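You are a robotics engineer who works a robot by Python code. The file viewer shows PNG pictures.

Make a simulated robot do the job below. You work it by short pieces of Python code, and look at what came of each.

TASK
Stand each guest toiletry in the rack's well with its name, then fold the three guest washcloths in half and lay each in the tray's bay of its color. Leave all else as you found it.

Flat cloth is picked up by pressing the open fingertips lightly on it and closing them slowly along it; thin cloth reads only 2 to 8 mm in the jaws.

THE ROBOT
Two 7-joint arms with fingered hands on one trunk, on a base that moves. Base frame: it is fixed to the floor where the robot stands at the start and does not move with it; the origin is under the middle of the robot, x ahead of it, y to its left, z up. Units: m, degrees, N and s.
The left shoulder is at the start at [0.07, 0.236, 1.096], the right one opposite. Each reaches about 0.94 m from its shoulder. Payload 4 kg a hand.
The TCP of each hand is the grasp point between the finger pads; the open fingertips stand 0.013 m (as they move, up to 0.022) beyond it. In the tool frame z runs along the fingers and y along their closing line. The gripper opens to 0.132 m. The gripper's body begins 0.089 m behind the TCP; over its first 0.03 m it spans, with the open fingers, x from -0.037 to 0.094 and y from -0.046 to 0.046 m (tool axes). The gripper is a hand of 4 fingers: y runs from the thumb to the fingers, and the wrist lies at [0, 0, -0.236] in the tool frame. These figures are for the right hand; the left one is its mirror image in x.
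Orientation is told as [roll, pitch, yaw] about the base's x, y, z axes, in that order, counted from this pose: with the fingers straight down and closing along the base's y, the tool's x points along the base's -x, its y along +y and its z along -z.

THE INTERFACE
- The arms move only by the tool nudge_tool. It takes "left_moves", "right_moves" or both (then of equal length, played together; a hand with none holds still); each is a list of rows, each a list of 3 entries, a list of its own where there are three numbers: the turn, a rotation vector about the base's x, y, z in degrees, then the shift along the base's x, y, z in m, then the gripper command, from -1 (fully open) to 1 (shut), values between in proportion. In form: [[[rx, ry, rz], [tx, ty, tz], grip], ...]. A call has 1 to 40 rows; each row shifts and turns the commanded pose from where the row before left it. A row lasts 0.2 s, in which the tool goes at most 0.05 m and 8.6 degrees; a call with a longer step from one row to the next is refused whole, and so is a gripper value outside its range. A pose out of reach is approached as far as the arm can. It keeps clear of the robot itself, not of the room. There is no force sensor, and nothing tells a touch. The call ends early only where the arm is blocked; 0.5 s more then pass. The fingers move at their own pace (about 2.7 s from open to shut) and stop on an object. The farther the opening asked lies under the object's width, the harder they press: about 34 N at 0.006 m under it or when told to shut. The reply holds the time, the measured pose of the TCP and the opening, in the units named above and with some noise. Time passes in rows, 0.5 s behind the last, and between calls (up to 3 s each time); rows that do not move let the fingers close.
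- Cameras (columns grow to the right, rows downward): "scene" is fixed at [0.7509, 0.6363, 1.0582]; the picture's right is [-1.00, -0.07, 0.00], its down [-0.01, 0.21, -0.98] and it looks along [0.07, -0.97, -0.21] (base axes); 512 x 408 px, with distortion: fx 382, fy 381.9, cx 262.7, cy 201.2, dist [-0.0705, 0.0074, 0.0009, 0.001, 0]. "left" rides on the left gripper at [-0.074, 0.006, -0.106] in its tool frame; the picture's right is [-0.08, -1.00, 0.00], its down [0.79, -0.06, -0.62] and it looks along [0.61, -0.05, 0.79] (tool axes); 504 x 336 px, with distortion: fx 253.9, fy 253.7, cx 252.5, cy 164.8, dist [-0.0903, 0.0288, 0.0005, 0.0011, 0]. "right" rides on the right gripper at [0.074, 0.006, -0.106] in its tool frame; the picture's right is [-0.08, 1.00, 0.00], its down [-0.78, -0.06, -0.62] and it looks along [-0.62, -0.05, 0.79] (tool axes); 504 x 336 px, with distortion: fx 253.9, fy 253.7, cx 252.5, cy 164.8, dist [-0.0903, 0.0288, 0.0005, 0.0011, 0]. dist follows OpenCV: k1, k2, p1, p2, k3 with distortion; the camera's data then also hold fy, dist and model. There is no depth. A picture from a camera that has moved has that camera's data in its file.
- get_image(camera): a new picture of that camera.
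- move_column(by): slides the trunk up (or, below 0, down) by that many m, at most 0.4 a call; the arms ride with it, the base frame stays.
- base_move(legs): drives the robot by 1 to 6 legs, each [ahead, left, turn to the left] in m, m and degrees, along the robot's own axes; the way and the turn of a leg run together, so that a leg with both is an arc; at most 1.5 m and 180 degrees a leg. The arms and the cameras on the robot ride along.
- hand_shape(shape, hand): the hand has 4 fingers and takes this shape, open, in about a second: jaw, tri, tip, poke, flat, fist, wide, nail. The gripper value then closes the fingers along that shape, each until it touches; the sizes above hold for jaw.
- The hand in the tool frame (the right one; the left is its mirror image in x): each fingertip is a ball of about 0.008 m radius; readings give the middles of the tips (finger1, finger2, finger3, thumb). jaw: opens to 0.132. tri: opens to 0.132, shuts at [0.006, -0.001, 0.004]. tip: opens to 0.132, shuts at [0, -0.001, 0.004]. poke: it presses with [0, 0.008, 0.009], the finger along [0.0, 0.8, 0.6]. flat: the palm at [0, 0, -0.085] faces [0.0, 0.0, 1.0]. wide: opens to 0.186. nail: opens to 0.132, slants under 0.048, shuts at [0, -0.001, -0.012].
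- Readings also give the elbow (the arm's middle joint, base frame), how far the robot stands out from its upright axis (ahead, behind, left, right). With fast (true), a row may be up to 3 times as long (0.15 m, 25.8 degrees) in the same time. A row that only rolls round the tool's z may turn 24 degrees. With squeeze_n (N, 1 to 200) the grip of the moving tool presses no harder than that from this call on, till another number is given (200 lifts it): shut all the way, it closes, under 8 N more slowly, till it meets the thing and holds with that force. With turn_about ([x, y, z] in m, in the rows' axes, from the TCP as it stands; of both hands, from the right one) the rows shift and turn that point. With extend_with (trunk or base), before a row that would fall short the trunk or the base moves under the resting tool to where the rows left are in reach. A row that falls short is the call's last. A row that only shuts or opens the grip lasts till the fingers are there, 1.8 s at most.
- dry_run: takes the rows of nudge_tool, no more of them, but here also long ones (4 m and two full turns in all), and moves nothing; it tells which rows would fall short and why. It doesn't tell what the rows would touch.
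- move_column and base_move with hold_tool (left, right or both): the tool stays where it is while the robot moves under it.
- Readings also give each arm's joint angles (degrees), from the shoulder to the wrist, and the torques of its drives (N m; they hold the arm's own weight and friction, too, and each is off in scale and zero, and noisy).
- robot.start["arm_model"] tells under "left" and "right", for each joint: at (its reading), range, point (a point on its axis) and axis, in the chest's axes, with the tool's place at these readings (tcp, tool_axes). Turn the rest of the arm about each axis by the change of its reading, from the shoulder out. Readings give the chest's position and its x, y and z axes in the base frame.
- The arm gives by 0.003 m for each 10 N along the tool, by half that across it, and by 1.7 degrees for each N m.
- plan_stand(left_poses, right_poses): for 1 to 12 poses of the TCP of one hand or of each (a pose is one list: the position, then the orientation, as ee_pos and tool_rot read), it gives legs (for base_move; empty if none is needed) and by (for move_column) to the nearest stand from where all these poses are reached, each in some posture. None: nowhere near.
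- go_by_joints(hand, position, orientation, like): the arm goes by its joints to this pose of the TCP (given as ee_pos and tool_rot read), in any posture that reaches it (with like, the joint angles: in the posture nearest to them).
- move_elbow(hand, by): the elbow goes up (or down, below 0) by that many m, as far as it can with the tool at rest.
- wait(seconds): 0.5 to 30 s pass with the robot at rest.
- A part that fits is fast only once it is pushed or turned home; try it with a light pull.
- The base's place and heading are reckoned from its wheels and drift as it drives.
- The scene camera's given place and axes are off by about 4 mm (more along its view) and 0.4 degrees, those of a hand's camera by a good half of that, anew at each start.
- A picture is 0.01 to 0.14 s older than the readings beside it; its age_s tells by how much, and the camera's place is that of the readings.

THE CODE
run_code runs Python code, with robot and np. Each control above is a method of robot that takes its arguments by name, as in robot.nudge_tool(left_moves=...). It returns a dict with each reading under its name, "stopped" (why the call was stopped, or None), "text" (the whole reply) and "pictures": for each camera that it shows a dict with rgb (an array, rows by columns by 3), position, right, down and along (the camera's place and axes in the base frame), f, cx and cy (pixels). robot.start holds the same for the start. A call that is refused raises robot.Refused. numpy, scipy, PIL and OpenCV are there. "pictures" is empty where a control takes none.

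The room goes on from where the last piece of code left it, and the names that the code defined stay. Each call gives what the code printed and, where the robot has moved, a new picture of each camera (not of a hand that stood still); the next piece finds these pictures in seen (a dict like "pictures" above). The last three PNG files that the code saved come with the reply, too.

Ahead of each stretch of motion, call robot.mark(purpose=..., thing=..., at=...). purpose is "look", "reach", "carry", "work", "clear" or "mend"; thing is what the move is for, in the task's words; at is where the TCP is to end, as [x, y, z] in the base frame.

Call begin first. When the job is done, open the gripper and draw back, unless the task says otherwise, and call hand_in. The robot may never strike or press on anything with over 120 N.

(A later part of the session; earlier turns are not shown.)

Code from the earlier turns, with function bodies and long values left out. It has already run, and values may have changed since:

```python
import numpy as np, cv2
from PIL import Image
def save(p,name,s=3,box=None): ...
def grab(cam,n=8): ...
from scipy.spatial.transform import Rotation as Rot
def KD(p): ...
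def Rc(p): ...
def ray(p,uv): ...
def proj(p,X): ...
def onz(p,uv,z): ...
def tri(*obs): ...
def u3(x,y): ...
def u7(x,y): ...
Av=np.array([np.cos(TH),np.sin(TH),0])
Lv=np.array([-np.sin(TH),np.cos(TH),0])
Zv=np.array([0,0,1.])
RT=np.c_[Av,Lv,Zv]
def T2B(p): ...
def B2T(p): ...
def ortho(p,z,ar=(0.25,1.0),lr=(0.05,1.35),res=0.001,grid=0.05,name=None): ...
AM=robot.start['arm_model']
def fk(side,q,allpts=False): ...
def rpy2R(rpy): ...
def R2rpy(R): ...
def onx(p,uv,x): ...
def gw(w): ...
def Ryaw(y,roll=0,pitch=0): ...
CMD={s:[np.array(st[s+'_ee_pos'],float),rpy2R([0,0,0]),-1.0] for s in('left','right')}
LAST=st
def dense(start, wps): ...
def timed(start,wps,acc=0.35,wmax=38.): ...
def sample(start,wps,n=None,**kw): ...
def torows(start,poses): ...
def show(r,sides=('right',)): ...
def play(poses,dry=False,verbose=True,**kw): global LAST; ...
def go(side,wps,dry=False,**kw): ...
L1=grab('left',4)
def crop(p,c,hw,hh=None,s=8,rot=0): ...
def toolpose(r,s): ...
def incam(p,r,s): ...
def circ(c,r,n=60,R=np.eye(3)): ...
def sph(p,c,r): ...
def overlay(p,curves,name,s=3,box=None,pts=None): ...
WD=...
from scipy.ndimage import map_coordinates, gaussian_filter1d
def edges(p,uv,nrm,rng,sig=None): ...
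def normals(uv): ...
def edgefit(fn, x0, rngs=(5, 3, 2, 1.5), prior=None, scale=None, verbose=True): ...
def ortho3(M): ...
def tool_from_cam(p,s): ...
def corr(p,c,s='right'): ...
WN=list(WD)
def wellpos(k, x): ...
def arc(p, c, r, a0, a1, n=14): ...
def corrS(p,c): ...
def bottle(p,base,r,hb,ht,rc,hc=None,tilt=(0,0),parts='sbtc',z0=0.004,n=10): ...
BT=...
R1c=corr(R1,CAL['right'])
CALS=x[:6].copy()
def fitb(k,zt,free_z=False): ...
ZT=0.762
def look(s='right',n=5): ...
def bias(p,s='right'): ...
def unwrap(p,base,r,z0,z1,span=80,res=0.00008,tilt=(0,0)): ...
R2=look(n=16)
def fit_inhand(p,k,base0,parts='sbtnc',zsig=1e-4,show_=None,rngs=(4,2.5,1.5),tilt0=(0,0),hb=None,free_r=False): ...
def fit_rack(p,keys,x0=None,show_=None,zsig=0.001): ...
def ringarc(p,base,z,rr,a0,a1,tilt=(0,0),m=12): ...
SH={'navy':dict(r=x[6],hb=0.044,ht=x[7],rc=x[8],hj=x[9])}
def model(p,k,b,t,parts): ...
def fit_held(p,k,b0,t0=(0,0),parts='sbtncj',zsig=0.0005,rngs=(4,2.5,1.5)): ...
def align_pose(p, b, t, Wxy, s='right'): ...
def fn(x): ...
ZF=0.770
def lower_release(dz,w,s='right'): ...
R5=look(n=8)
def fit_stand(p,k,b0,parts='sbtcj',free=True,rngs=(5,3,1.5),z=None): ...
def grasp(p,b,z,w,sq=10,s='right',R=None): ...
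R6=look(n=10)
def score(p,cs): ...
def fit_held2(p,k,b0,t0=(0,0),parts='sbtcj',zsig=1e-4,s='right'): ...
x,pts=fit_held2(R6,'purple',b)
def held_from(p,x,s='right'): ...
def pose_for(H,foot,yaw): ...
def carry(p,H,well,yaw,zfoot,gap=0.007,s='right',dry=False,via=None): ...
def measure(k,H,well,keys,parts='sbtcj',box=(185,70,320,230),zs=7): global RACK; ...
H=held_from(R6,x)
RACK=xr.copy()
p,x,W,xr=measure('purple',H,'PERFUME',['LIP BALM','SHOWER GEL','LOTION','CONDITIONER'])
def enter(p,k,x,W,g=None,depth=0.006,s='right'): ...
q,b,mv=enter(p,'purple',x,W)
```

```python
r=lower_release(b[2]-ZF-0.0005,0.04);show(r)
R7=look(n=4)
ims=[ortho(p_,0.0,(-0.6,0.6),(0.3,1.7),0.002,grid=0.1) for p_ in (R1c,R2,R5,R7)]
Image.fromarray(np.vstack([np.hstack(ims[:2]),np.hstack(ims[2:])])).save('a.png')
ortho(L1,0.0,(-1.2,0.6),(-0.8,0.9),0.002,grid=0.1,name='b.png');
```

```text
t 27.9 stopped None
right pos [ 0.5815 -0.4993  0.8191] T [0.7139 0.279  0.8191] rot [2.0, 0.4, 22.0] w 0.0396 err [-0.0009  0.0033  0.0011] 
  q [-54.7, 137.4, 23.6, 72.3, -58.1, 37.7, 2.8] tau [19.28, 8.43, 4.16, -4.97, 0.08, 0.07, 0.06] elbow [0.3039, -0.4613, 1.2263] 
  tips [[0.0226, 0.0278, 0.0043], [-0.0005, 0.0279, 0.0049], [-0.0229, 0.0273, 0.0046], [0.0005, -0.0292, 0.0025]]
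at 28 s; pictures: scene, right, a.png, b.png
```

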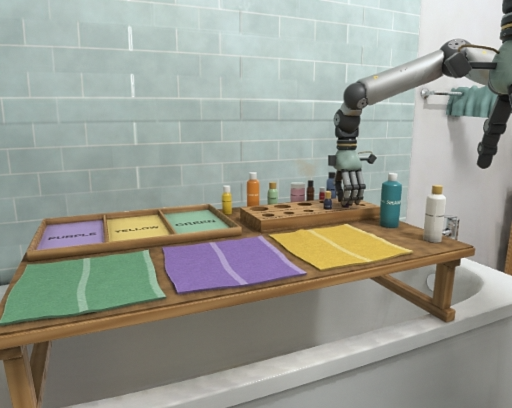

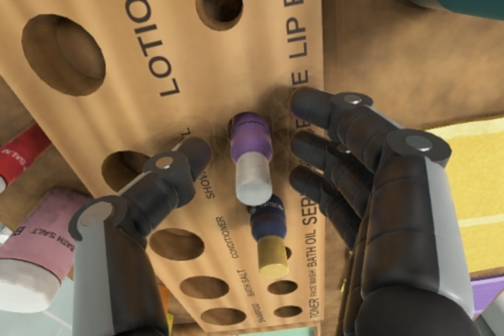

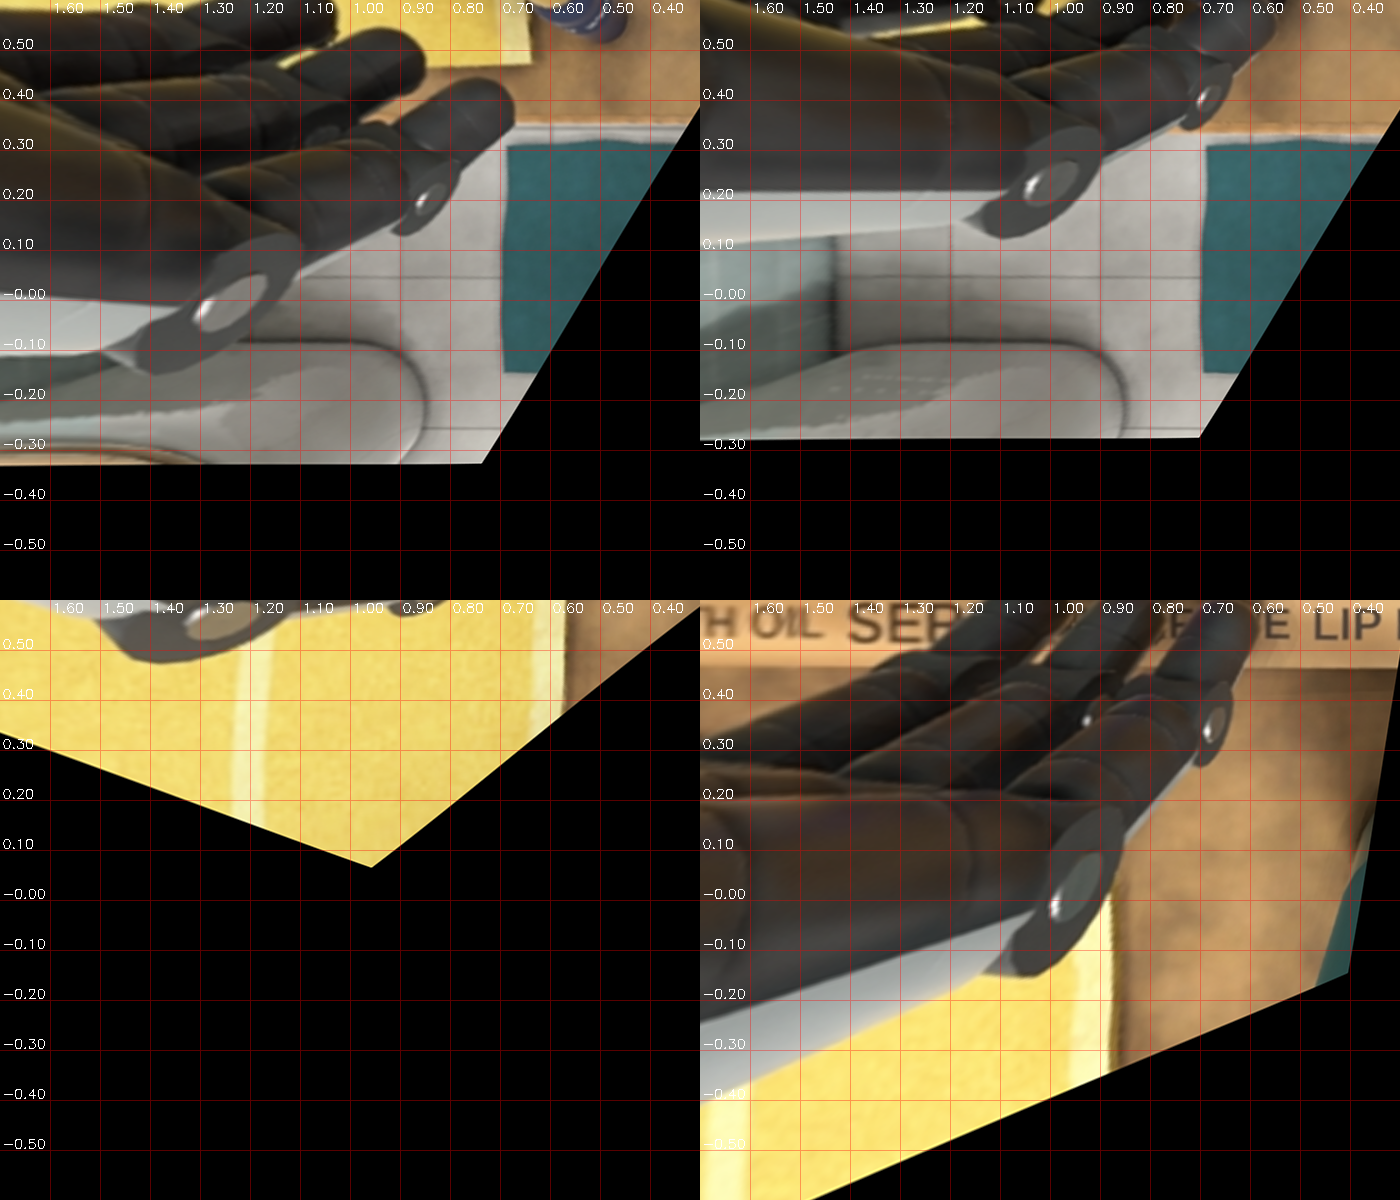

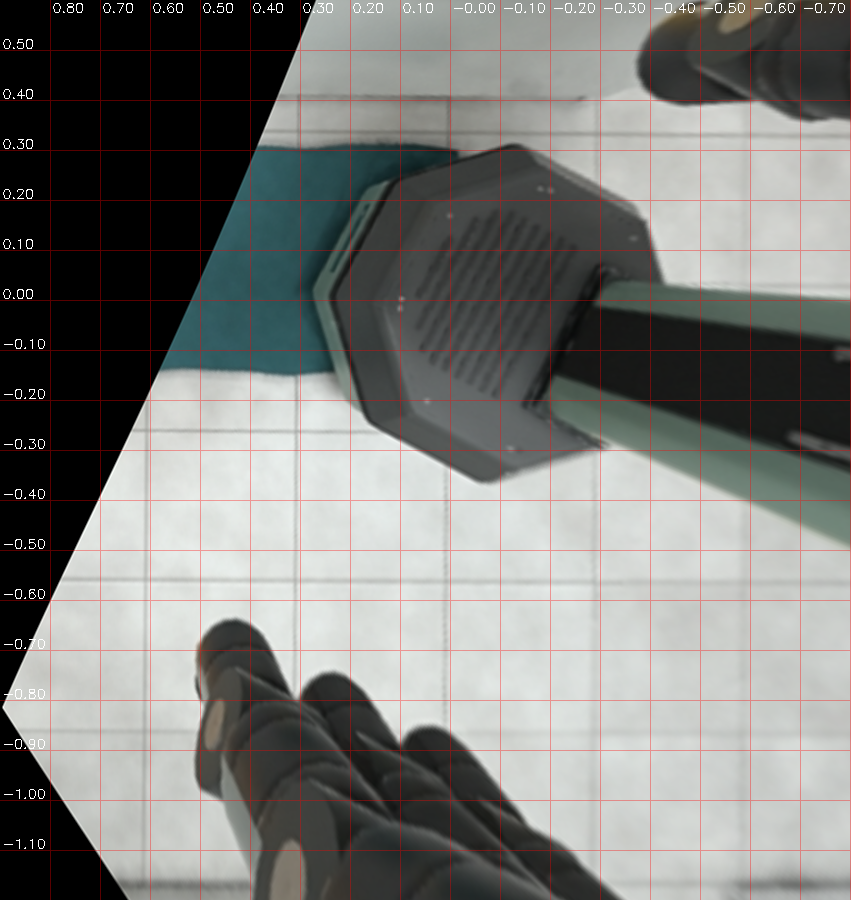

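```python
def stance_tf(a0,l0,h):
    hd=np.radians(-62+h); Rz=Rot.from_rotvec([0,0,hd]).as_matrix(); o=T2B([a0,l0,0])
    return (lambda P:Rz.T@(np.array(P)-o)),(lambda R:Rz.T@R)
def tiltR(yaw,ta=0,tl=0):
    # fingers point ahead by ta and to the left by tl (degrees), table axes
    d=np.tan(np.radians(ta))*Av+np.tan(np.radians(tl))*Lv-Zv; d/=np.linalg.norm(d)
    ax=np.cross(-Zv,d); n=np.linalg.norm(ax)
    return (Rot.from_rotvec(ax/n*np.arcsin(n)).as_matrix() if n>1e-9 else np.eye(3))@Ryaw(yaw)
def vdry(stance,seq,dz=0):
    fP,fR=stance_tf(*stance); args={}
    for s,ps in seq.items():
        args[s+'_moves']=torows(CMD[s],[[fP(T2B(p))-[0,0,dz],fR(R),0.5] for p,R in ps])
    r=robot.dry_run(**args); print(stance,dz,[l for l in r['text'].split('\n') if 'fingertips' not in l]); return r
Y=Ryaw(28)
for stn in [(0.10,0.38,45),(0.10,0.36,45)]:
    vdry(stn,{'right':[([0.72,0.28,0.98],Y),([0.797,0.372,0.87],Y),([0.923,0.276,0.95],Y),([0.923,0.276,0.81],Y),([0.91,0.587,0.92],Y),([0.91,0.587,0.81],Y),([0.797,0.525,0.98],Y),([0.597,0.21,0.98],Y),([0.597,0.21,0.87],Y)]})
for yr in (118,-62):
  for yl in (-62,118):
    print(yr,yl)
    vdry((0.10,0.37,45),{'right':[([0.72,0.35,0.95],Ryaw(28)),([0.62,0.45,0.9],Ryaw(yr)),([0.62,0.45,0.775],Ryaw(yr)),([0.62,0.45,0.95],Ryaw(yr)),([0.7,0.6,0.95],Ryaw(yr))],
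      'left':[([0.35,0.65,0.95],Ryaw(28)),([0.42,0.45,0.9],Ryaw(yl)),([0.42,0.45,0.775],Ryaw(yl)),([0.42,0.45,0.95],Ryaw(yl)),([0.5,0.6,0.95],Ryaw(yl))]})
```

```text
(0.1, 0.38, 45) 0 ['right hand would fall short: row 5, 6, 7 (row 5: joint 1, 2 at its end (1 is at the shoulder); short by 0.127 m and 0.0 degrees; another posture of the arm reaches the last pose; with extend_with the robot looks for a place from which the rows are in reach)']
(0.1, 0.36, 45) 0 ['right hand would fall short: row 5, 6, 7 (row 5: joint 1, 2 at its end (1 is at the shoulder); short by 0.148 m and 0.0 degrees; another posture of the arm reaches the last pose; with extend_with the robot looks for a place from which the rows are in reach)']
118 -62
(0.1, 0.37, 45) 0 ['right hand would fall short: row 5 (row 5: joint 2, 5 at its end (1 is at the shoulder); short by 0.006 m and 0.0 degrees; another posture of the arm reaches the last pose; with extend_with the robot looks for a place from which the rows are in reach)']
118 118
(0.1, 0.37, 45) 0 ['right hand would fall short: row 5 (row 5: joint 2, 5 at its end (1 is at the shoulder); short by 0.006 m and 0.0 degrees; another posture of the arm reaches the last pose; with extend_with the robot looks for a place from which the rows are in reach)']
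-62 -62
(0.1, 0.37, 45) 0 ['right hand would fall short: row 5 (row 5: joint 2, 5 at its end (1 is at the shoulder); short by 0.006 m and 0.0 degrees; another posture of the arm reaches the last pose; with extend_with the robot looks for a place from which the rows are in reach)']
-62 118
(0.1, 0.37, 45) 0 ['right hand would fall short: row 5 (row 5: joint 2, 5 at its end (1 is at the shoulder); short by 0.006 m and 0.0 degrees; another posture of the arm reaches the last pose; with extend_with the robot looks for a place from which the rows are in reach)']
at 28 s; pictures: scene
```

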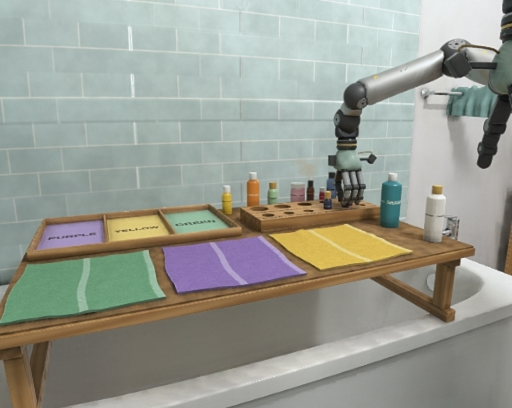

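```python
LIM=np.array(AM['right']['range'])
def fkfast(side,q):
    m=AMF[side]; R=np.eye(3); t=np.zeros(3); pts=np.zeros((7,3)); axs=np.zeros((7,3))
    for i in range(7):
        p=m['p'][i]; pts[i]=R@p+t; axs[i]=R@m['a'][i]; th=np.radians(q[i]-m['at'][i]); K=m['K'][i]
        Ri=np.eye(3)+np.sin(th)*K+(1-np.cos(th))*K@K
        t=R@(p-Ri@p)+t; R=R@Ri
    return R@m['tcp']+t,R@m['R'],pts,axs
AMF={}
for s in('left','right'):
    m=AM[s];a_=np.array(m['axis']);a_/=np.linalg.norm(a_,axis=1)[:,None]
    AMF[s]=dict(p=np.array(m['point']),a=a_,at=np.array(m['at']),tcp=np.array(m['tcp']),R=ortho3(np.array(m['tool_axes']).T),K=[np.array([[0,-v[2],v[1]],[v[2],0,-v[0]],[-v[1],v[0],0]]) for v in a_])
def ik(side,P,R,q0,it=60,center=0.0):
    q=np.array(q0,float); mid=LIM.mean(1);half=(LIM[:,1]-LIM[:,0])/2
    for i in range(it):
        p,r_,pts,axs=fkfast(side,q); e=np.r_[P-p,Rot.from_matrix(R@r_.T).as_rotvec()*0.3]
        J=np.vstack([np.cross(axs,p-pts).T,axs.T*0.3])
        free=np.ones(7)
        for _ in range(3):
            Jf=J*free; Ji=Jf.T@np.linalg.inv(Jf@Jf.T+1e-4*np.eye(6)); dq=Ji@e
            if center and i<it-10: dq=dq+(np.eye(7)-Ji@Jf)@(-center*((q-mid)/half)**7*free)
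            dq=np.degrees(dq); bad=((q>=LIM[:,1]-1e-6)&(dq>0))|((q<=LIM[:,0]+1e-6)&(dq<0))
            if not bad.any(): break
            free[bad]=0
        q=np.clip(q+dq*min(1,15/max(np.abs(dq).max(),1e-9)),LIM[:,0],LIM[:,1])
        if not center and np.linalg.norm(e)<1e-4: break
    p,r_,pts,axs=fkfast(side,q)
    return q,np.linalg.norm(np.r_[P-p,Rot.from_matrix(R@r_.T).as_rotvec()*0.3]),pts
def solve(side,stance,pT,R,zc=1.095,n=14,seed=0):
    fP,fR=stance_tf(*stance); P=fP(T2B(pT))-[0.004,0,zc]; R=fR(R); rng=np.random.default_rng(seed); out=[]
    for i in range(n):
        q,e,pts=ik(side,P,R,rng.uniform(LIM[:,0],LIM[:,1])*0.8,it=90,center=0.15)
        if e<0.002 and not any(np.abs(q-o[0]).max()<25 for o in out): out.append((q,np.minimum(q-LIM[:,0],LIM[:,1]-q).min(),pts[3]+[0,0,zc]))
    return sorted(out,key=lambda o:-o[1])
for stn in [(0.10,0.38,45),(0.10,0.40,90)]:
  print(stn)
  for nm,pT in [('yellow',[0.91,0.587,0.81]),('brown',[0.923,0.276,0.81]),('teal',[0.597,0.21,0.87]),('shampoo',[0.797,0.525,0.97]),('white',[0.448,0.202,0.86])]:
    print(' ',nm,[(o[0].round().astype(int).tolist(),round(o[1]),o[2].round(2).tolist()) for o in solve('right',stn,pT,Y,n=8)[:3]])
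```

```text
(0.1, 0.38, 45)
  yellow [([76, 21, 11, 17, -54, -97, -104], 15, [0.39, -0.36, 1.05])]
  brown [([-48, 135, -8, 68, -33, 47, -22], 12, [0.27, -0.48, 1.24]), ([110, 61, -126, 50, -83, 19, -58], 1, [0.25, -0.53, 1.14])]
  teal [([37, 131, -43, 142, -65, 20, -16], 2, [-0.04, -0.51, 1.28]), ([130, -4, 97, 142, 55, 21, -7], 2, [0.33, -0.24, 1.32])]
  shampoo [([133, 36, -138, 72, -82, 38, -20], 2, [0.3, -0.42, 1.28]), ([-44, 147, 33, 75, -75, 43, -17], 0, [0.29, -0.41, 1.3])]
  white []
(0.1, 0.4, 90)
  yellow [([139, 52, 101, 73, 44, 41, 41], 31, [0.2, -0.53, 1.24]), ([16, 115, -62, 70, -56, 37, -26], 28, [0.05, -0.56, 1.22]), ([-30, 128, -75, 76, 26, 45, 29], 19, [0.17, -0.53, 1.26])]
  brown [([54, 127, -109, 57, -57, 43, -60], 20, [-0.09, -0.53, 1.2]), ([26, 123, -127, 67, 9, 52, -12], 20, [-0.02, -0.54, 1.24])]
  teal [([162, 63, 22, 124, 73, 20, -28], 8, [0.08, -0.55, 1.25])]
  shampoo [([33, 143, -60, 99, -69, 40, -24], 4, [-0.06, -0.46, 1.32]), ([-50, 147, -112, 96, 83, 32, 42], 0, [0.27, -0.45, 1.28])]
  white []
at 28 s; pictures: none, as the robot has not moved
```

```python
seq={'right':[([0.72,0.28,0.93],Y),([0.923,0.276,0.93],Y),([0.923,0.276,0.81],Y),([0.719,0.404,0.93],Y),([0.719,0.404,0.81],Y),([0.719,0.2135,0.81],Y),([0.893,0.21,0.83],Y),([0.91,0.587,0.93],Y),([0.91,0.587,0.81],Y),([0.719,0.467,0.93],Y),([0.719,0.531,0.82],Y),([0.797,0.525,0.98],Y),([0.597,0.21,0.98],Y),([0.597,0.21,0.87],Y),([0.448,0.202,0.98],Y),([0.448,0.202,0.86],Y)]}
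for stn in [(0.10,0.40,90),(0.10,0.45,80),(0.10,0.50,62),(0.10,0.55,62),(0.10,0.42,62)]:
    vdry(stn,seq)
```

```text
(0.1, 0.4, 90) 0 ['right hand would fall short: row 1, 2, 3, 7, 8, 10, 11, 12, 13, 14, 15, 16 (row 1: joint 2, 5 at its end (1 is at the shoulder); short by 0.206 m and 6.0 degrees; another posture of the arm reaches the last pose; with extend_with the robot looks for a place from which the rows are in reach)']
(0.1, 0.45, 80) 0 ['right hand would fall short: row 1, 2, 4, 6, 7, 13, 14, 15, 16 (row 1: joint 2, 5 at its end (1 is at the shoulder); short by 0.135 m and 3.0 degrees; the last pose is in reach with the trunk moved by -0.1 m; with extend_with the robot looks for a place from which the rows are in reach)']
(0.1, 0.5, 62) 0 ['right hand would fall short: row 13, 14, 15, 16 (row 13: joint 2, 5 at its end (1 is at the shoulder); short by 0.151 m and 0.0 degrees; the last pose is in reach with the trunk moved by -0.05 m; with extend_with the robot looks for a place from which the rows are in reach)']
(0.1, 0.55, 62) 0 ['right hand would fall short: row 13, 14, 15, 16 (row 13: joint 2, 5 at its end (1 is at the shoulder); short by 0.179 m and 0.0 degrees; another posture of the arm reaches the last pose; with extend_with the robot looks for a place from which the rows are in reach)']
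(0.1, 0.42, 62) 0 ['right hand would fall short: row 13, 14, 15, 16 (row 13: joint 2, 5 at its end (1 is at the shoulder); short by 0.094 m and 0.0 degrees; the last pose is in reach with the trunk moved by -0.2 m; with extend_with the robot looks for a place from which the rows are in reach)']
at 28 s; pictures: scene
```

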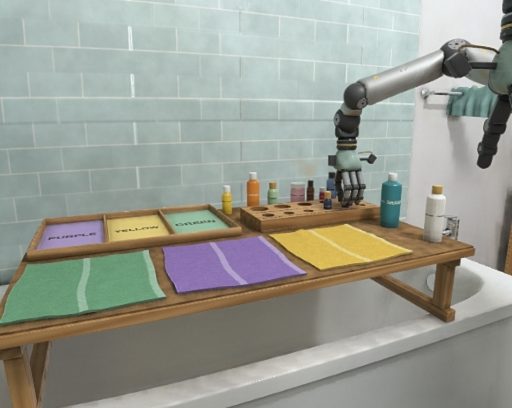

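```python
import time,re
def vd(stance,seq,dz=0):
    fP,fR=stance_tf(*stance); args={}
    for s,ps in seq.items():
        args[s+'_moves']=torows(CMD[s],[[fP(T2B(p))-[0,0,dz],fR(R),0.5] for p,R in ps])
    t=robot.dry_run(**args)['text']; return ' | '.join(re.sub(r' \(1 is at the shoulder\)|; with extend_with.*|would fall short','',l)[:150] for l in t.split('\n') if 'fingertips' not in l)
t0=time.time()
for dz in (0,0.08,0.16):
  for stn in [(0.10,0.30,62),(0.06,0.36,62),(0.10,0.36,62),(0.10,0.36,72),(0.06,0.42,62),(0.10,0.45,62)]:
    print(dz,stn,vd(stn,seq,dz))
print(time.time()-t0)
```

```text
0 (0.1, 0.3, 62) right hand : row 8, 9, 14, 15, 16 (row 8: joint 2 at its end; short by 0.038 m and 0.0 degrees; the last pose is in reach with the trunk moved by -0.2
0 (0.06, 0.36, 62) right hand : row 13, 15, 16 (row 13: joint 2, 5 at its end; short by 0.022 m and 0.0 degrees; the last pose is in reach with the trunk moved by -0.25 
0 (0.1, 0.36, 62) right hand : row 13, 14, 15, 16 (row 13: joint 2, 5 at its end; short by 0.046 m and 0.0 degrees; the last pose is in reach with the trunk moved by -0
0 (0.1, 0.36, 72) right hand : row 13, 14, 15, 16 (row 13: joint 2, 5 at its end; short by 0.133 m and 0.0 degrees; the last pose is in reach with the trunk moved by -0
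0 (0.06, 0.42, 62) right hand : row 13, 14, 15, 16 (row 13: joint 2, 5 at its end; short by 0.065 m and 0.0 degrees; the last pose is in reach with the trunk moved by -0
0 (0.1, 0.45, 62) right hand : row 13, 14, 15, 16 (row 13: joint 2, 5 at its end; short by 0.116 m and 0.0 degrees; the last pose is in reach with the trunk moved by -0
0.08 (0.1, 0.3, 62) right hand : row 8, 9, 13, 14, 15, 16 (row 8: joint 1, 2 at its end; short by 0.006 m and 0.0 degrees; the last pose is in reach with the trunk moved 
0.08 (0.06, 0.36, 62) right hand : row 9, 15, 16 (row 9: joint 1, 2 at its end; short by 0.053 m and 0.0 degrees; the last pose is in reach with the trunk moved by 0.15 m
0.08 (0.1, 0.36, 62) right hand : row 13, 15, 16 (row 13: joint 2, 4, 5 at its end; short by 0.006 m and 0.0 degrees; the last pose is in reach with the trunk moved by 0.2
0.08 (0.1, 0.36, 72) right hand : row 13, 14, 15, 16 (row 13: joint 2, 5 at its end; short by 0.089 m and 0.0 degrees; the last pose is in reach with the trunk moved by 0.
0.08 (0.06, 0.42, 62) right hand : row 13, 14, 15, 16 (row 13: joint 2, 5 at its end; short by 0.019 m and 0.0 degrees; the last pose is in reach with the trunk moved by 0.
0.08 (0.1, 0.45, 62) right hand : row 13, 14, 15, 16 (row 13: joint 2, 5 at its end; short by 0.071 m and 0.0 degrees; the last pose is in reach with the trunk moved by 0.
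0.16 (0.1, 0.3, 62) right hand : row 8, 9, 10, 13, 14, 15, 16 (row 8: joint 1, 2 at its end; short by 0.014 m and 0.0 degrees; the last pose is in reach with the trunk mo
0.16 (0.06, 0.36, 62) right hand : row 8, 9, 10, 15, 16 (row 8: joint 1 at its end; short by 0.017 m and 0.0 degrees; the last pose is in reach with the trunk moved by 0.05
0.16 (0.1, 0.36, 62) right hand : row 9, 10, 15, 16 (row 9: joint 1 at its end; short by 0.076 m and 0.0 degrees; the last pose is in reach with the trunk moved by 0.1 m
0.16 (0.1, 0.36, 72) right hand : row 9, 13, 14, 15, 16 (row 9: joint 1 at its end; short by 0.017 m and 0.0 degrees; the last pose is in reach with the trunk moved by 0.0
0.16 (0.06, 0.42, 62) right hand : row 9, 10, 15, 16 (row 9: joint 1 at its end; short by 0.084 m and 0.0 degrees; the last pose is in reach with the trunk moved by 0.05 m
0.16 (0.1, 0.45, 62) right hand : row 9, 13, 14, 15, 16 (row 9: joint 1 at its end; short by 0.017 m and 0.0 degrees; another posture of the arm reaches the last pose
43.84818172454834
at 28 s; pictures: scene
```

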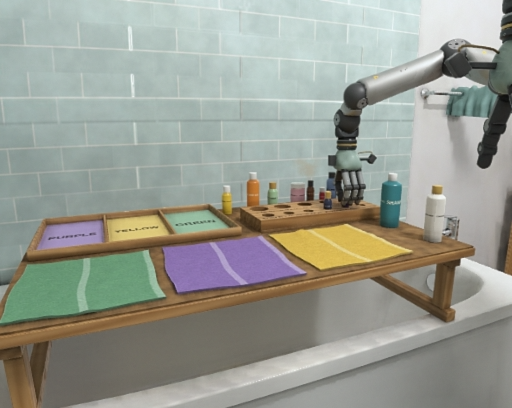

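```python
wb=T2B([BT['white'][0],BT['white'][1],ZT]); p0=CMD['right'][0]
wp=[dict(p=[p0[0],p0[1],0.87],v=0.12,b=0.0),dict(p=[p0[0],p0[1],0.945],v=0.18,b=0.035,g=gw(0.066)),dict(p=[wb[0],wb[1],0.945],R=Ryaw(0),b=0.02),dict(p=[wb[0],wb[1],0.918],v=0.1)]
# hand model for clearance
def hand_pts(w):
    f=lambda *v:np.interp(w,[0,0.026,0.05,0.132],v)
    pts=[]
    def seg(a,b,r):
        for t in np.linspace(0,1,5): pts.append(np.r_[np.array(a)*(1-t)+np.array(b)*t,r])
    for x_ in(-0.023,0,0.023):
        tip=[x_,w/2+0.008,0.005];dip=[x_,f(0.021,0.034,0.046,0.065),f(-0.02,-0.022,-0.023,-0.026)];pip=[x_,f(0.033,0.041,0.047,0.053),-0.056];mcp=[x_,0.03,-0.095]
        seg(tip,dip,0.0095);seg(dip,pip,0.0115);seg(pip,mcp,0.012)
    tip=[0,-w/2-0.009,0.004];dip=[0,-f(0.025,0.036,0.045,0.069),-0.02];pip=[0,-f(0.043,0.05,0.055,0.056),-0.053];mcp=[0,-0.033,-0.09]
    seg(tip,dip,0.01);seg(dip,pip,0.012);seg(pip,mcp,0.013)
    for y_ in(-0.028,0,0.028): seg([-0.022,y_,-0.105],[0.022,y_,-0.105],0.019)
    seg([0.04,0.006,-0.113],[0.08,0.006,-0.113],0.008);seg([0.078,-0.002,-0.11],[0.078,0.014,-0.11],0.02)
    return np.array(pts)
BODY={'navy':0.06,'purple':0.06,'teal':0.129,'white':0.115,'blue':0.096,'red':0.052,'brown':0.063,'pink':0.084,'green':0.072,'orange':0.108,'yellow':0.068}
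WHERE={k:T2B([v[0],v[1],ZT]) for k,v in BT.items()}
WHERE['navy']=wellpos('SERUM',RACK)*[1,1,0]+[0,0,ZF];WHERE['purple']=wellpos('PERFUME',RACK)*[1,1,0]+[0,0,ZF]
def cyl_d(X,b,r,h):
    dr=np.hypot(X[:,0]-b[0],X[:,1]-b[1])-r; dz=X[:,2]-b[2]-h
    return np.where((dr>0)&(dz>0),np.hypot(dr,dz),np.maximum(dr,dz))
def clearance(poses,skip=(),held=None,start=None):
    res={}; start=start or CMD['right']; ps=[start]+list(poses)
    for i in range(1,len(ps)):
      for t in (0.33,0.66,1):
        P=ps[i-1][0]*(1-t)+ps[i][0]*t; R=ps[i][1]; w=(1-ps[i][2])*0.066
        if held: w=max(w,2*BT[held[0]][2])
        hp=hand_pts(w); X=P+hp[:,:3]@R.T; rr=hp[:,3]
        if held:
            k,H=held; t_=np.linspace(0,2*np.pi,12,endpoint=False); c=[P+R@(H[0]+H[1]*z)+BT[k][2]*np.c_[np.cos(t_),np.sin(t_),0*t_] for z in(0,0.03,0.06)]
            X=np.vstack([X]+c); rr=np.r_[rr,np.zeros(36)]
        for k,b in WHERE.items():
            if k in skip or (held and k==held[0]): continue
            d=(np.minimum(cyl_d(X,b,BT[k][2],BODY[k]),cyl_d(X,b,BT[k][5],BT[k][4]))-rr).min()
            if d<res.get(k,(9,))[0]: res[k]=(round(float(d),4),i)
    return {k:v for k,v in res.items() if v[0]<0.025}
ps=sample(CMD['right'],wp);print(clearance(ps));r=play({'right':ps},dry=True)
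def tl(a,l,z): return T2B([a,l,z])
print(vd((0,0,62),{'right':[([0.6,0.24,0.945],Ryaw(10)),([0.448,0.202,0.945],Ryaw(0)),([0.448,0.202,0.857],Ryaw(0)),([0.448,0.202,0.935],Ryaw(0)),([0.64-0.06,0.45-0.36,0.975],Ryaw(15)),([0.797-0.06,0.373-0.36,0.975],Ryaw(28)),([0.797-0.06,0.373-0.36,0.865],Ryaw(28))]}))
```

```text
{'navy': (0.023, 1), 'purple': (0.0075, 1), 'teal': (0.019, 9), 'white': (0.0236, 14)}
14 rows: every row is in reach
right fingertips at the last pose, as now bent (base frame): [[0.366, -0.272, 0.915], [0.389, -0.271, 0.915], [0.412, -0.272, 0.915], [0.389, -0.329, 0.917]]
every row is in reach
at 28 s; pictures: scene
```

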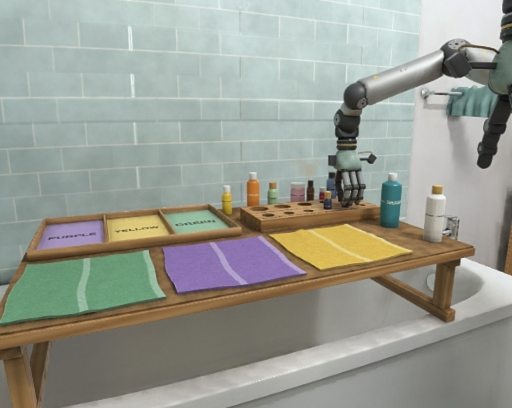

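```python
robot.mark(purpose='reach',thing='conditioner',at=[wb[0],wb[1],0.857])
r=play({'right':ps})
p=look(n=8);print(bias(p))
SH['white']=dict(r=0.022,hb=0.10,ht=0.136,rc=0.0115,hj=0.116)
b,pts=fit_stand(p,'white',wb);print(b,wb,SH['white'])
overlay(p,model(p,'white',b,(0,0),'sbtcj'),'a.png',6,(160,0,345,190),pts=pts)
```

```text
t 31.1 stopped None
right pos [ 0.3871 -0.2982  0.9207] T [0.445  0.2018 0.9207] rot [-0.1, 0.0, 0.1] w 0.0654 err [-0.0016  0.0027  0.0027] 
  q [-20.6, 129.6, 32.9, 133.8, -66.7, 29.7, 68.5] tau [10.67, 8.86, 4.68, -3.95, 0.19, -0.03, 0.01] elbow [0.1781, -0.4922, 1.3078] 
  tips [[0.0229, 0.0409, 0.0051], [0.0003, 0.0411, 0.0049], [-0.0233, 0.0406, 0.005], [0.0009, -0.0424, 0.0031]]
(array([-0.001 ,  0.0005,  0.0013]), array([0.0593, 0.0162, 0.2714]))
med|res| 0.15 per curve mean [0.0, -0.0, -0.4, -0.1, 0.0, 0.1, 0.1]
[ 0.3894 -0.3015  0.762 ] [ 0.3887 -0.3009  0.762 ] {'r': np.float64(0.022653557611086485), 'hb': 0.1, 'ht': np.float64(0.1362542263060117), 'rc': np.float64(0.011869233516707552), 'hj': np.float64(0.11714964879111148)}
at 31 s; pictures: scene, right, a.png
```

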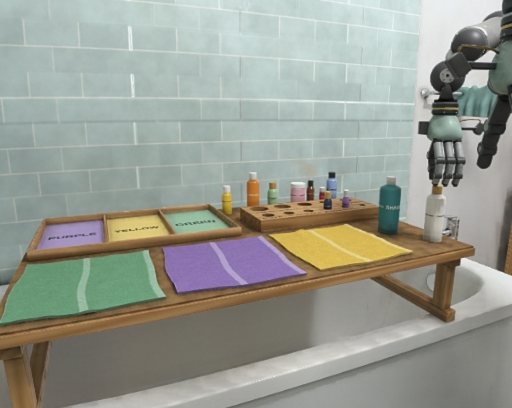

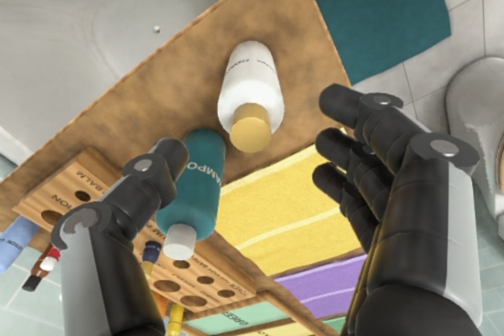

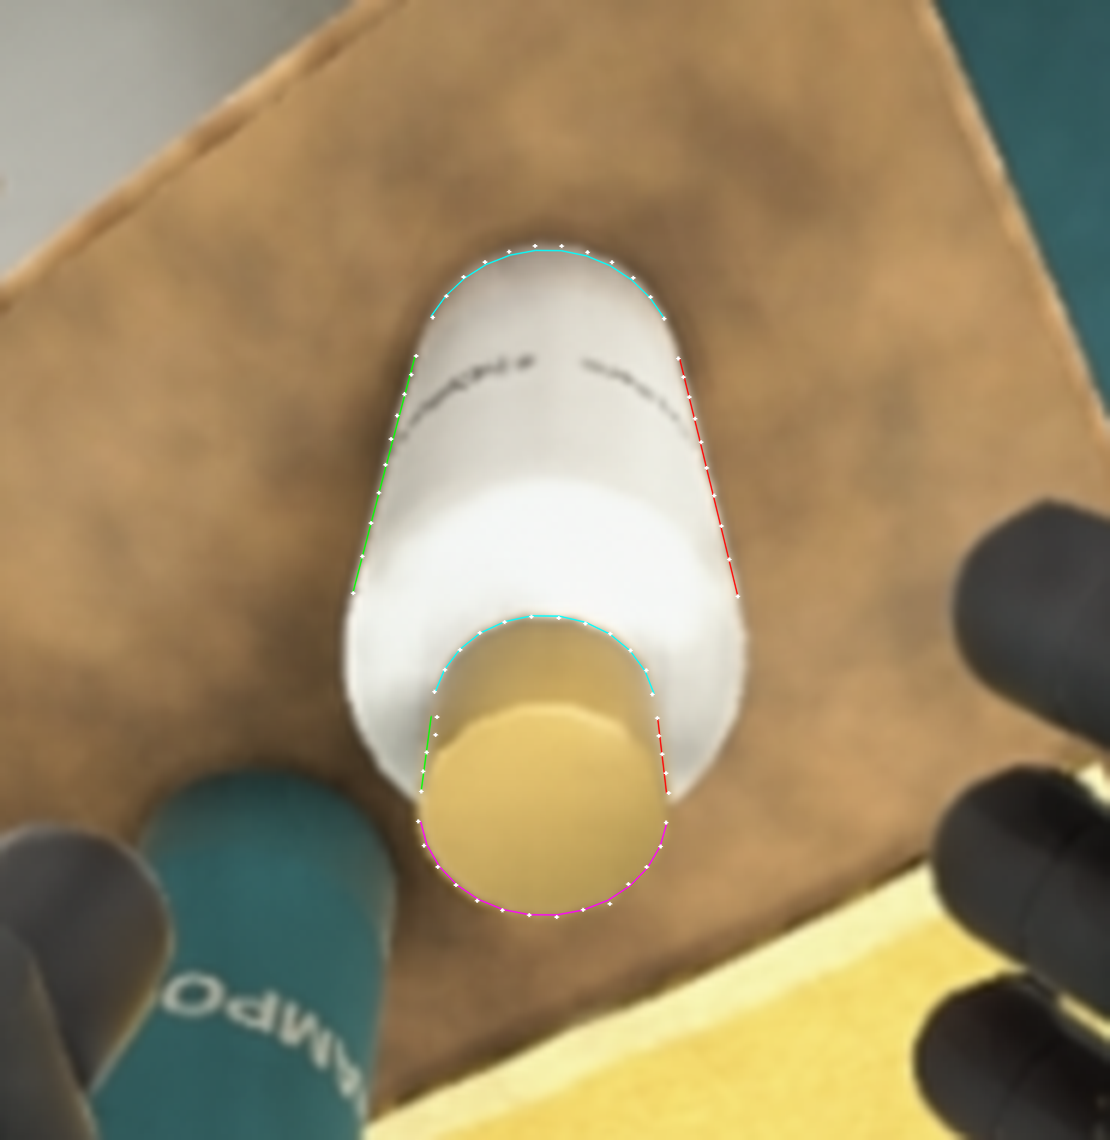

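```python
r=grasp(p,b,0.858,0.025,sq=20)
p=look(n=8);print(bias(p))
x,pts=fit_held2(p,'white',b);print(x,np.degrees(x[3:]));H=held_from(p,x);print(H)
overlay(p,model(p,'white',x[:3],x[3:],'sbtcj'),'a.png',5,(150,30,360,250),pts=pts)
```

```text
t 33.9 stopped None
right pos [ 0.3898 -0.2979  0.8587] T [0.446  0.2043 0.8587] rot [0.0, 0.0, 0.2] w 0.0347 err [-0.0006  0.0041  0.002 ] 
  q [-29.2, 129.6, 30.1, 134.6, -61.4, 19.5, 69.6] tau [12.17, 8.34, 5.06, -3.2, 0.0, 0.07, 0.01] elbow [0.207, -0.4926, 1.2848] 
  tips [[0.0229, 0.0202, 0.0035], [-0.0002, 0.03, 0.0044], [-0.023, 0.0179, 0.0029], [0.0004, -0.0247, 0.0027]]
(array([0.0004, 0.004 , 0.0033]), array([ 0.2708, -0.039 ,  0.3586]))
med|res| 0.32 per curve mean [0.5, 0.3, 0.1, -0.0, 0.5, -0.1, 0.5]
[ 0.39   -0.2986  0.762   0.0179  0.029 ] [1.023  1.6603]
(array([ 0.0009, -0.0012,  0.098 ]), array([-0.0296, -0.0133, -0.9995]))
at 34 s; pictures: scene, right, a.png
```

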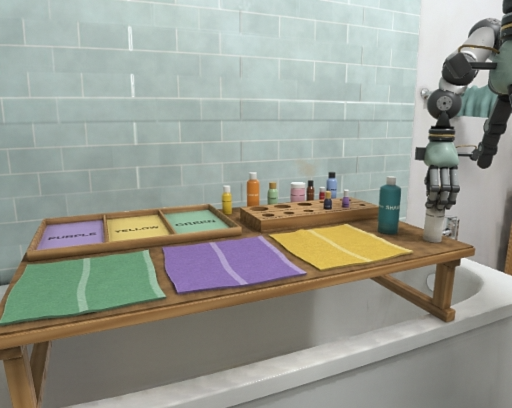

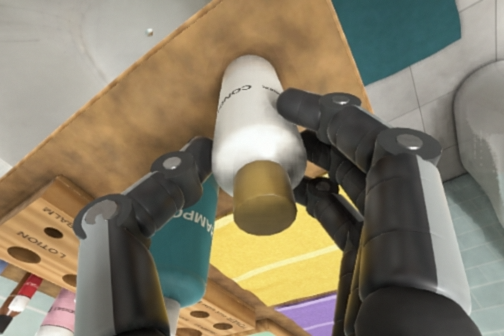

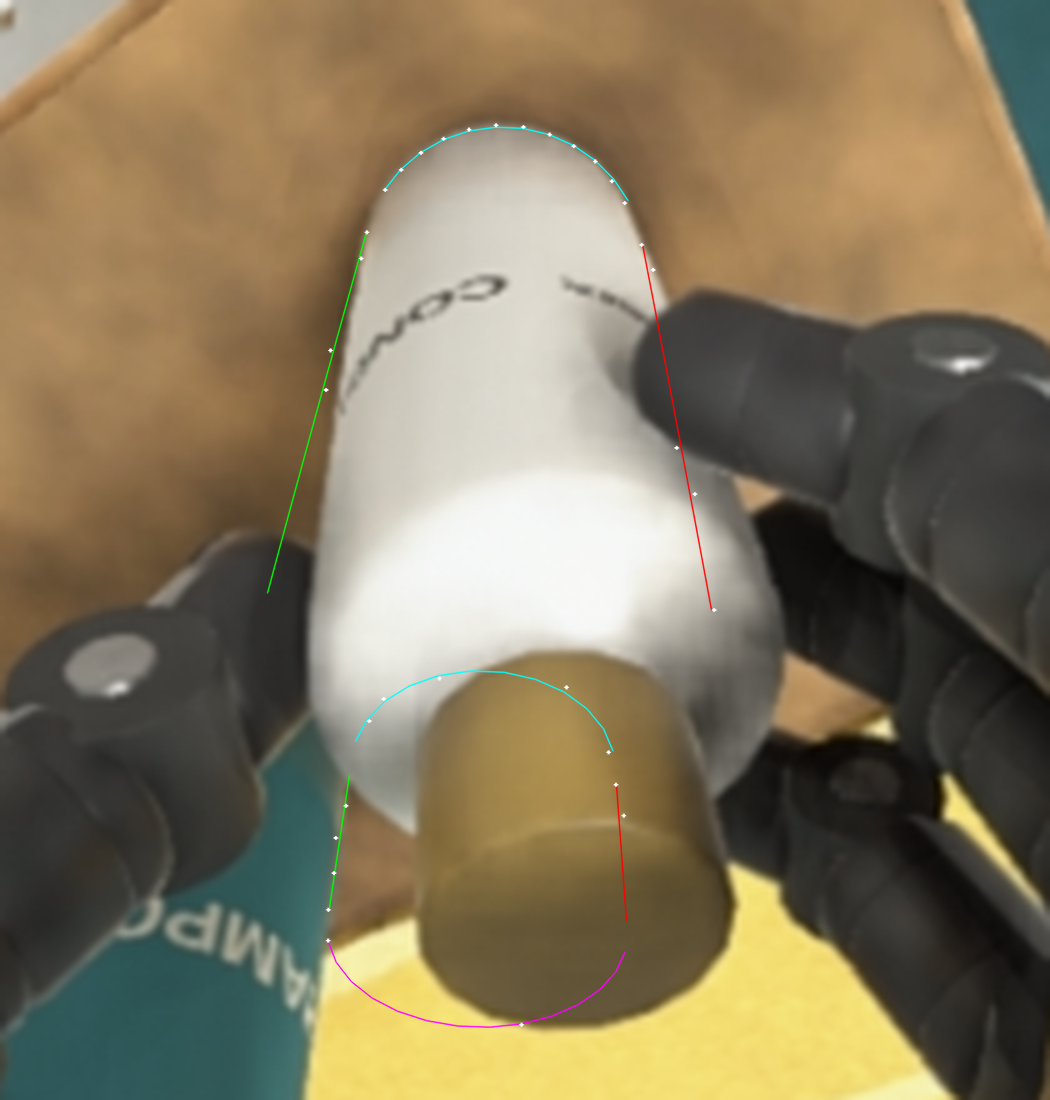

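```python
def fit_held2(p,k,b0,t0=(0,0),parts='sbtcj',zsig=1e-4,s='right',ry=0.012):
    P,R=tool_from_cam(p,s); ex=R[:,0]*[1,1,0];ey=R[:,1]*[1,1,0]; ht=SH[k]['ht']; b0=np.array(b0,float)
    top0=np.array([t0[1],-t0[0],0])*ht
    def par(db,dt):
        b=b0+db[0]*ex+db[1]*ey; v=(top0+b0+dt[0]*ex+dt[1]*ey-b)/ht; return b,np.array([-v[1],v[0]])
    G=[(i,j) for i in np.arange(-0.005,0.0051,0.001) for j in np.arange(-ry,ry+1e-4,0.001)]
    dt=max(G,key=lambda g:score(p,model(p,k,*par((0,0),g),'tcj' if 'j' in parts else 'tc')))
    db=max(G,key=lambda g:score(p,model(p,k,*par(g,dt),parts)))
    b,t=par(db,dt)
    return fit_held(p,k,b,t,parts,zsig,rngs=(2.5,1.5,1.2))
x,pts=fit_held2(p,'white',b);print(x,np.degrees(x[3:]));H=held_from(p,x);print(H)
overlay(p,model(p,'white',x[:3],x[3:],'sbtcj'),'a.png',4,(150,30,360,250),pts=pts)
robot.mark(purpose='carry',thing='conditioner',at=list(wellpos('CONDITIONER',RACK)*[1,1,0]+[0,0,0.868]))
r=go('right',[dict(p=CMD['right'][0]+[0,0,0.08],v=0.15)])
mv=T2B([0.06,0.36,0]);print(mv)
r=robot.base_move(legs=[[float(mv[0]),float(mv[1]),0]]);LAST=r;print(r['text'])
```

```text
med|res| 0.22 per curve mean [0.1, -0.1, 0.1, -0.1, 0.7, -1.1, 0.4]
[ 0.3899 -0.299   0.762  -0.0434  0.0383] [-2.4878  2.1941]
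(array([ 0.001 , -0.0015,  0.098 ]), array([-0.0392,  0.0479, -0.9981]))
t 35.7 stopped None
right pos [ 0.3874 -0.2988  0.9407] T [0.4457 0.2018 0.9407] rot [0.0, 0.0, 0.2] w 0.0348 err [-0.003   0.0032  0.004 ] 
  q [-18.0, 130.0, 33.8, 132.7, -68.5, 33.2, 67.2] tau [10.44, 9.79, 5.13, -4.78, 0.17, -0.01, 0.07] elbow [0.1685, -0.491, 1.3138] 
  tips [[0.0229, 0.0202, 0.0035], [-0.0003, 0.0304, 0.0057], [-0.023, 0.0179, 0.0029], [0.0004, -0.0247, 0.0027]]
[0.346 0.116 0.   ]
time_s: 38.8
left_ee_pos: [0.8159, 0.2674, 1.0033]
left_tool_rot: [0.1, 0.1, -0.8]
left_grip_width: 0.1316
left_shape: jaw
left_fingertips: [[-0.0222, 0.0736, 0.0057], [0.0008, 0.0744, 0.0055], [0.0225, 0.0744, 0.0046], [-0.0005, -0.0759, 0.0037]]
left_joint angles: [143.8, 29.3, -121.3, 110.6, -73.0, 41.9, -105.4]
left_joint torques: [14.9, -0.41, 3.85, -5.92, -0.13, -0.26, 0.33]
left_elbow: [0.6194, 0.4948, 1.3426]
right_ee_pos: [0.7266, -0.1887, 0.9405]
right_tool_rot: [-0.1, 0.0, -0.7]
right_grip_width: 0.034
right_shape: jaw
right_fingertips: [[0.0229, 0.0202, 0.0035], [-0.0003, 0.0304, 0.0057], [-0.023, 0.0179, 0.0029], [-0.0008, -0.0256, 0.0029]]
right_joint angles: [-18.1, 130.0, 33.8, 132.7, -68.5, 33.1, 67.2]
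right_joint torques: [11.35, 8.92, 5.23, -4.61, 0.08, 0.02, 0.09]
right_elbow: [0.5059, -0.3763, 1.31]
trunk travel left (down, up): [-0.574, 0.366]
robot x, y, heading: [0.3436, 0.1124, -0.8]
stands out: [0.57, 0.288, 0.459, 0.572]
chest position: [0.346, 0.1161, 1.0945]
chest axes: [[0.9999, -0.0143, -0.0028], [0.0143, 0.9999, 0.0007], [0.0027, -0.0007, 1.0]]
at 39 s; pictures: scene, right, left, a.png
```

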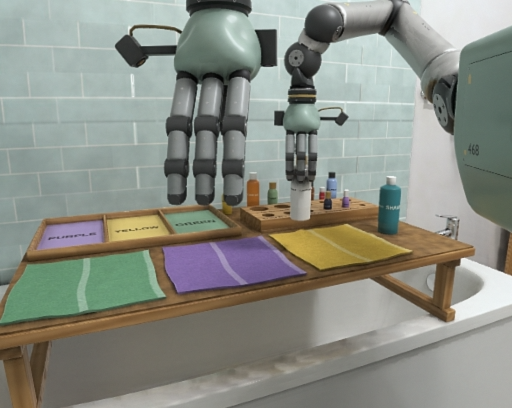

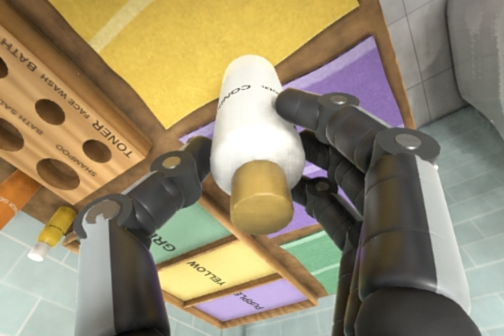

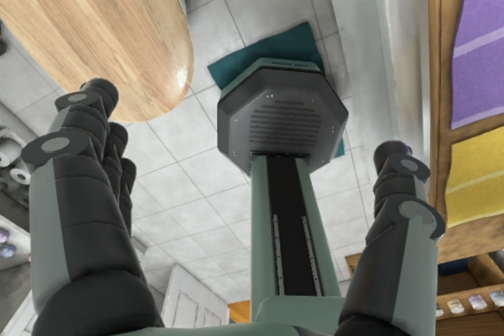

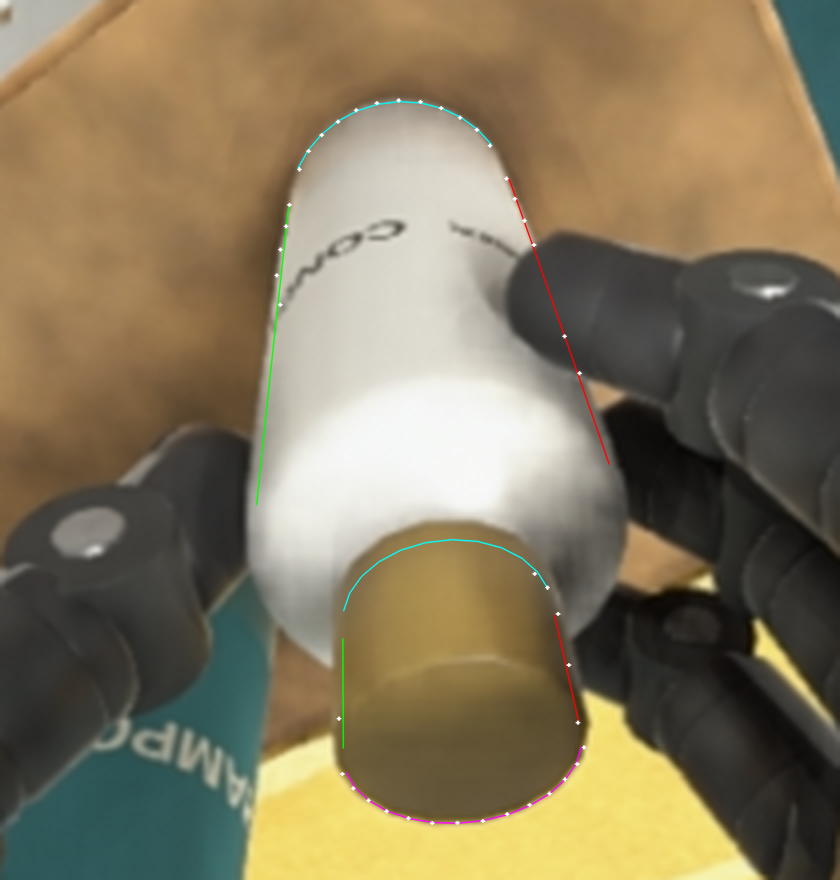

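```python
RT0=RT.copy(); OFF=np.zeros(3)
def T2B(p): return np.array(p,float)@RT.T+OFF
def B2T(p): return (np.array(p,float)-OFF)@RT
def wellpos(k,x):
    i=WN.index(k)
    d=np.array([0.0397,0.153-0.0765*i,0]) if i<5 else np.array([-0.0397,0.15875-0.0635*(i-5),0])
    return T2B([x[0],x[1],x[2]])+Rot.from_rotvec([0,0,x[3]]).apply(RT@d)
def scene(n=6):
    p=corrS(grab('scene',n),CALS); M=RT@RT0.T; q=dict(p); q['position']=M@p['position']+OFF
    for k in('right','down','along'): q[k]=M@p[k]
    return q
def resync():
    out={}
    for s in('left','right'):
        p=look(s,8); P,R=tool_from_cam(p,s); CMD[s][0],CMD[s][1]=P,R; out[s]=p
    return out
def reframe(xr,ref):
    # move the table frame so that the rack, now measured at xr, has the table coordinates ref
    global RT,OFF,Av,Lv,WHERE
    old={k:B2T(v) for k,v in WHERE.items()}; c=T2B([xr[0],xr[1],0])
    RT=Rot.from_rotvec([0,0,xr[3]-ref[3]]).as_matrix()@RT; OFF=c-RT@np.array([ref[0],ref[1],0]); Av,Lv=RT[:,0],RT[:,1]
    WHERE={k:T2B(v) for k,v in old.items()}
pp=resync(); p=pp['right']; R8=p; L8=pp['left']
RACK0=np.array([0.7567,0.3729,0.7976,-0.0025])
keys=['TONER','FACE WASH','SHAMPOO','BATH SALT']
best=max([(i,j) for i in np.arange(-0.015,0.0151,0.002) for j in np.arange(-0.015,0.0151,0.002)],key=lambda g:score(p,[circ(wellpos(k,RACK0+[g[0],g[1],0,0]),WD[k][2]/2,30) for k in keys]))
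xr,cs,pts=fit_rack(p,keys,RACK0+[best[0],best[1],0,0],zsig=0.0005);print(best,xr-RACK0)
overlay(p,cs,'b.png',3,pts=pts)
P,R=tool_from_cam(p,'right');a=R@H[1]
x,pts=fit_held2(p,'white',P+R@H[0]+[0,0,0.003],(-a[1],a[0]),zsig=0.01);print(x,np.degrees(x[3:]),held_from(p,x))
overlay(p,model(p,'white',x[:3],x[3:],'sbtcj'),'a.png',4,(150,30,360,250),pts=pts)
S8=scene();overlay(S8,model(S8,'white',x[:3],x[3:],'sbtcj')+[sph(S8,P+R@np.array(t),0.008) for t in LAST['right_fingertips']],'c.png',10,(270,130,340,230));
```

```text
med|res| 0.22 per curve mean [-0.4, -0.2, -0.2, -0.0]
(np.float64(0.0030000000000000027), np.float64(-0.0009999999999999992)) [ 0.0017 -0.0004  0.0002 -0.0024]
med|res| 0.24 per curve mean [-0.3, 0.2, -0.1, -0.0, -0.1, -0.3, -0.0]
[ 0.7253 -0.1894  0.8456 -0.0336  0.0034] [-1.9243  0.1938] (array([ 0.0017, -0.0011,  0.095 ]), array([-0.0038,  0.0357, -0.9994]))
at 39 s; pictures: b.png, a.png, c.png
```

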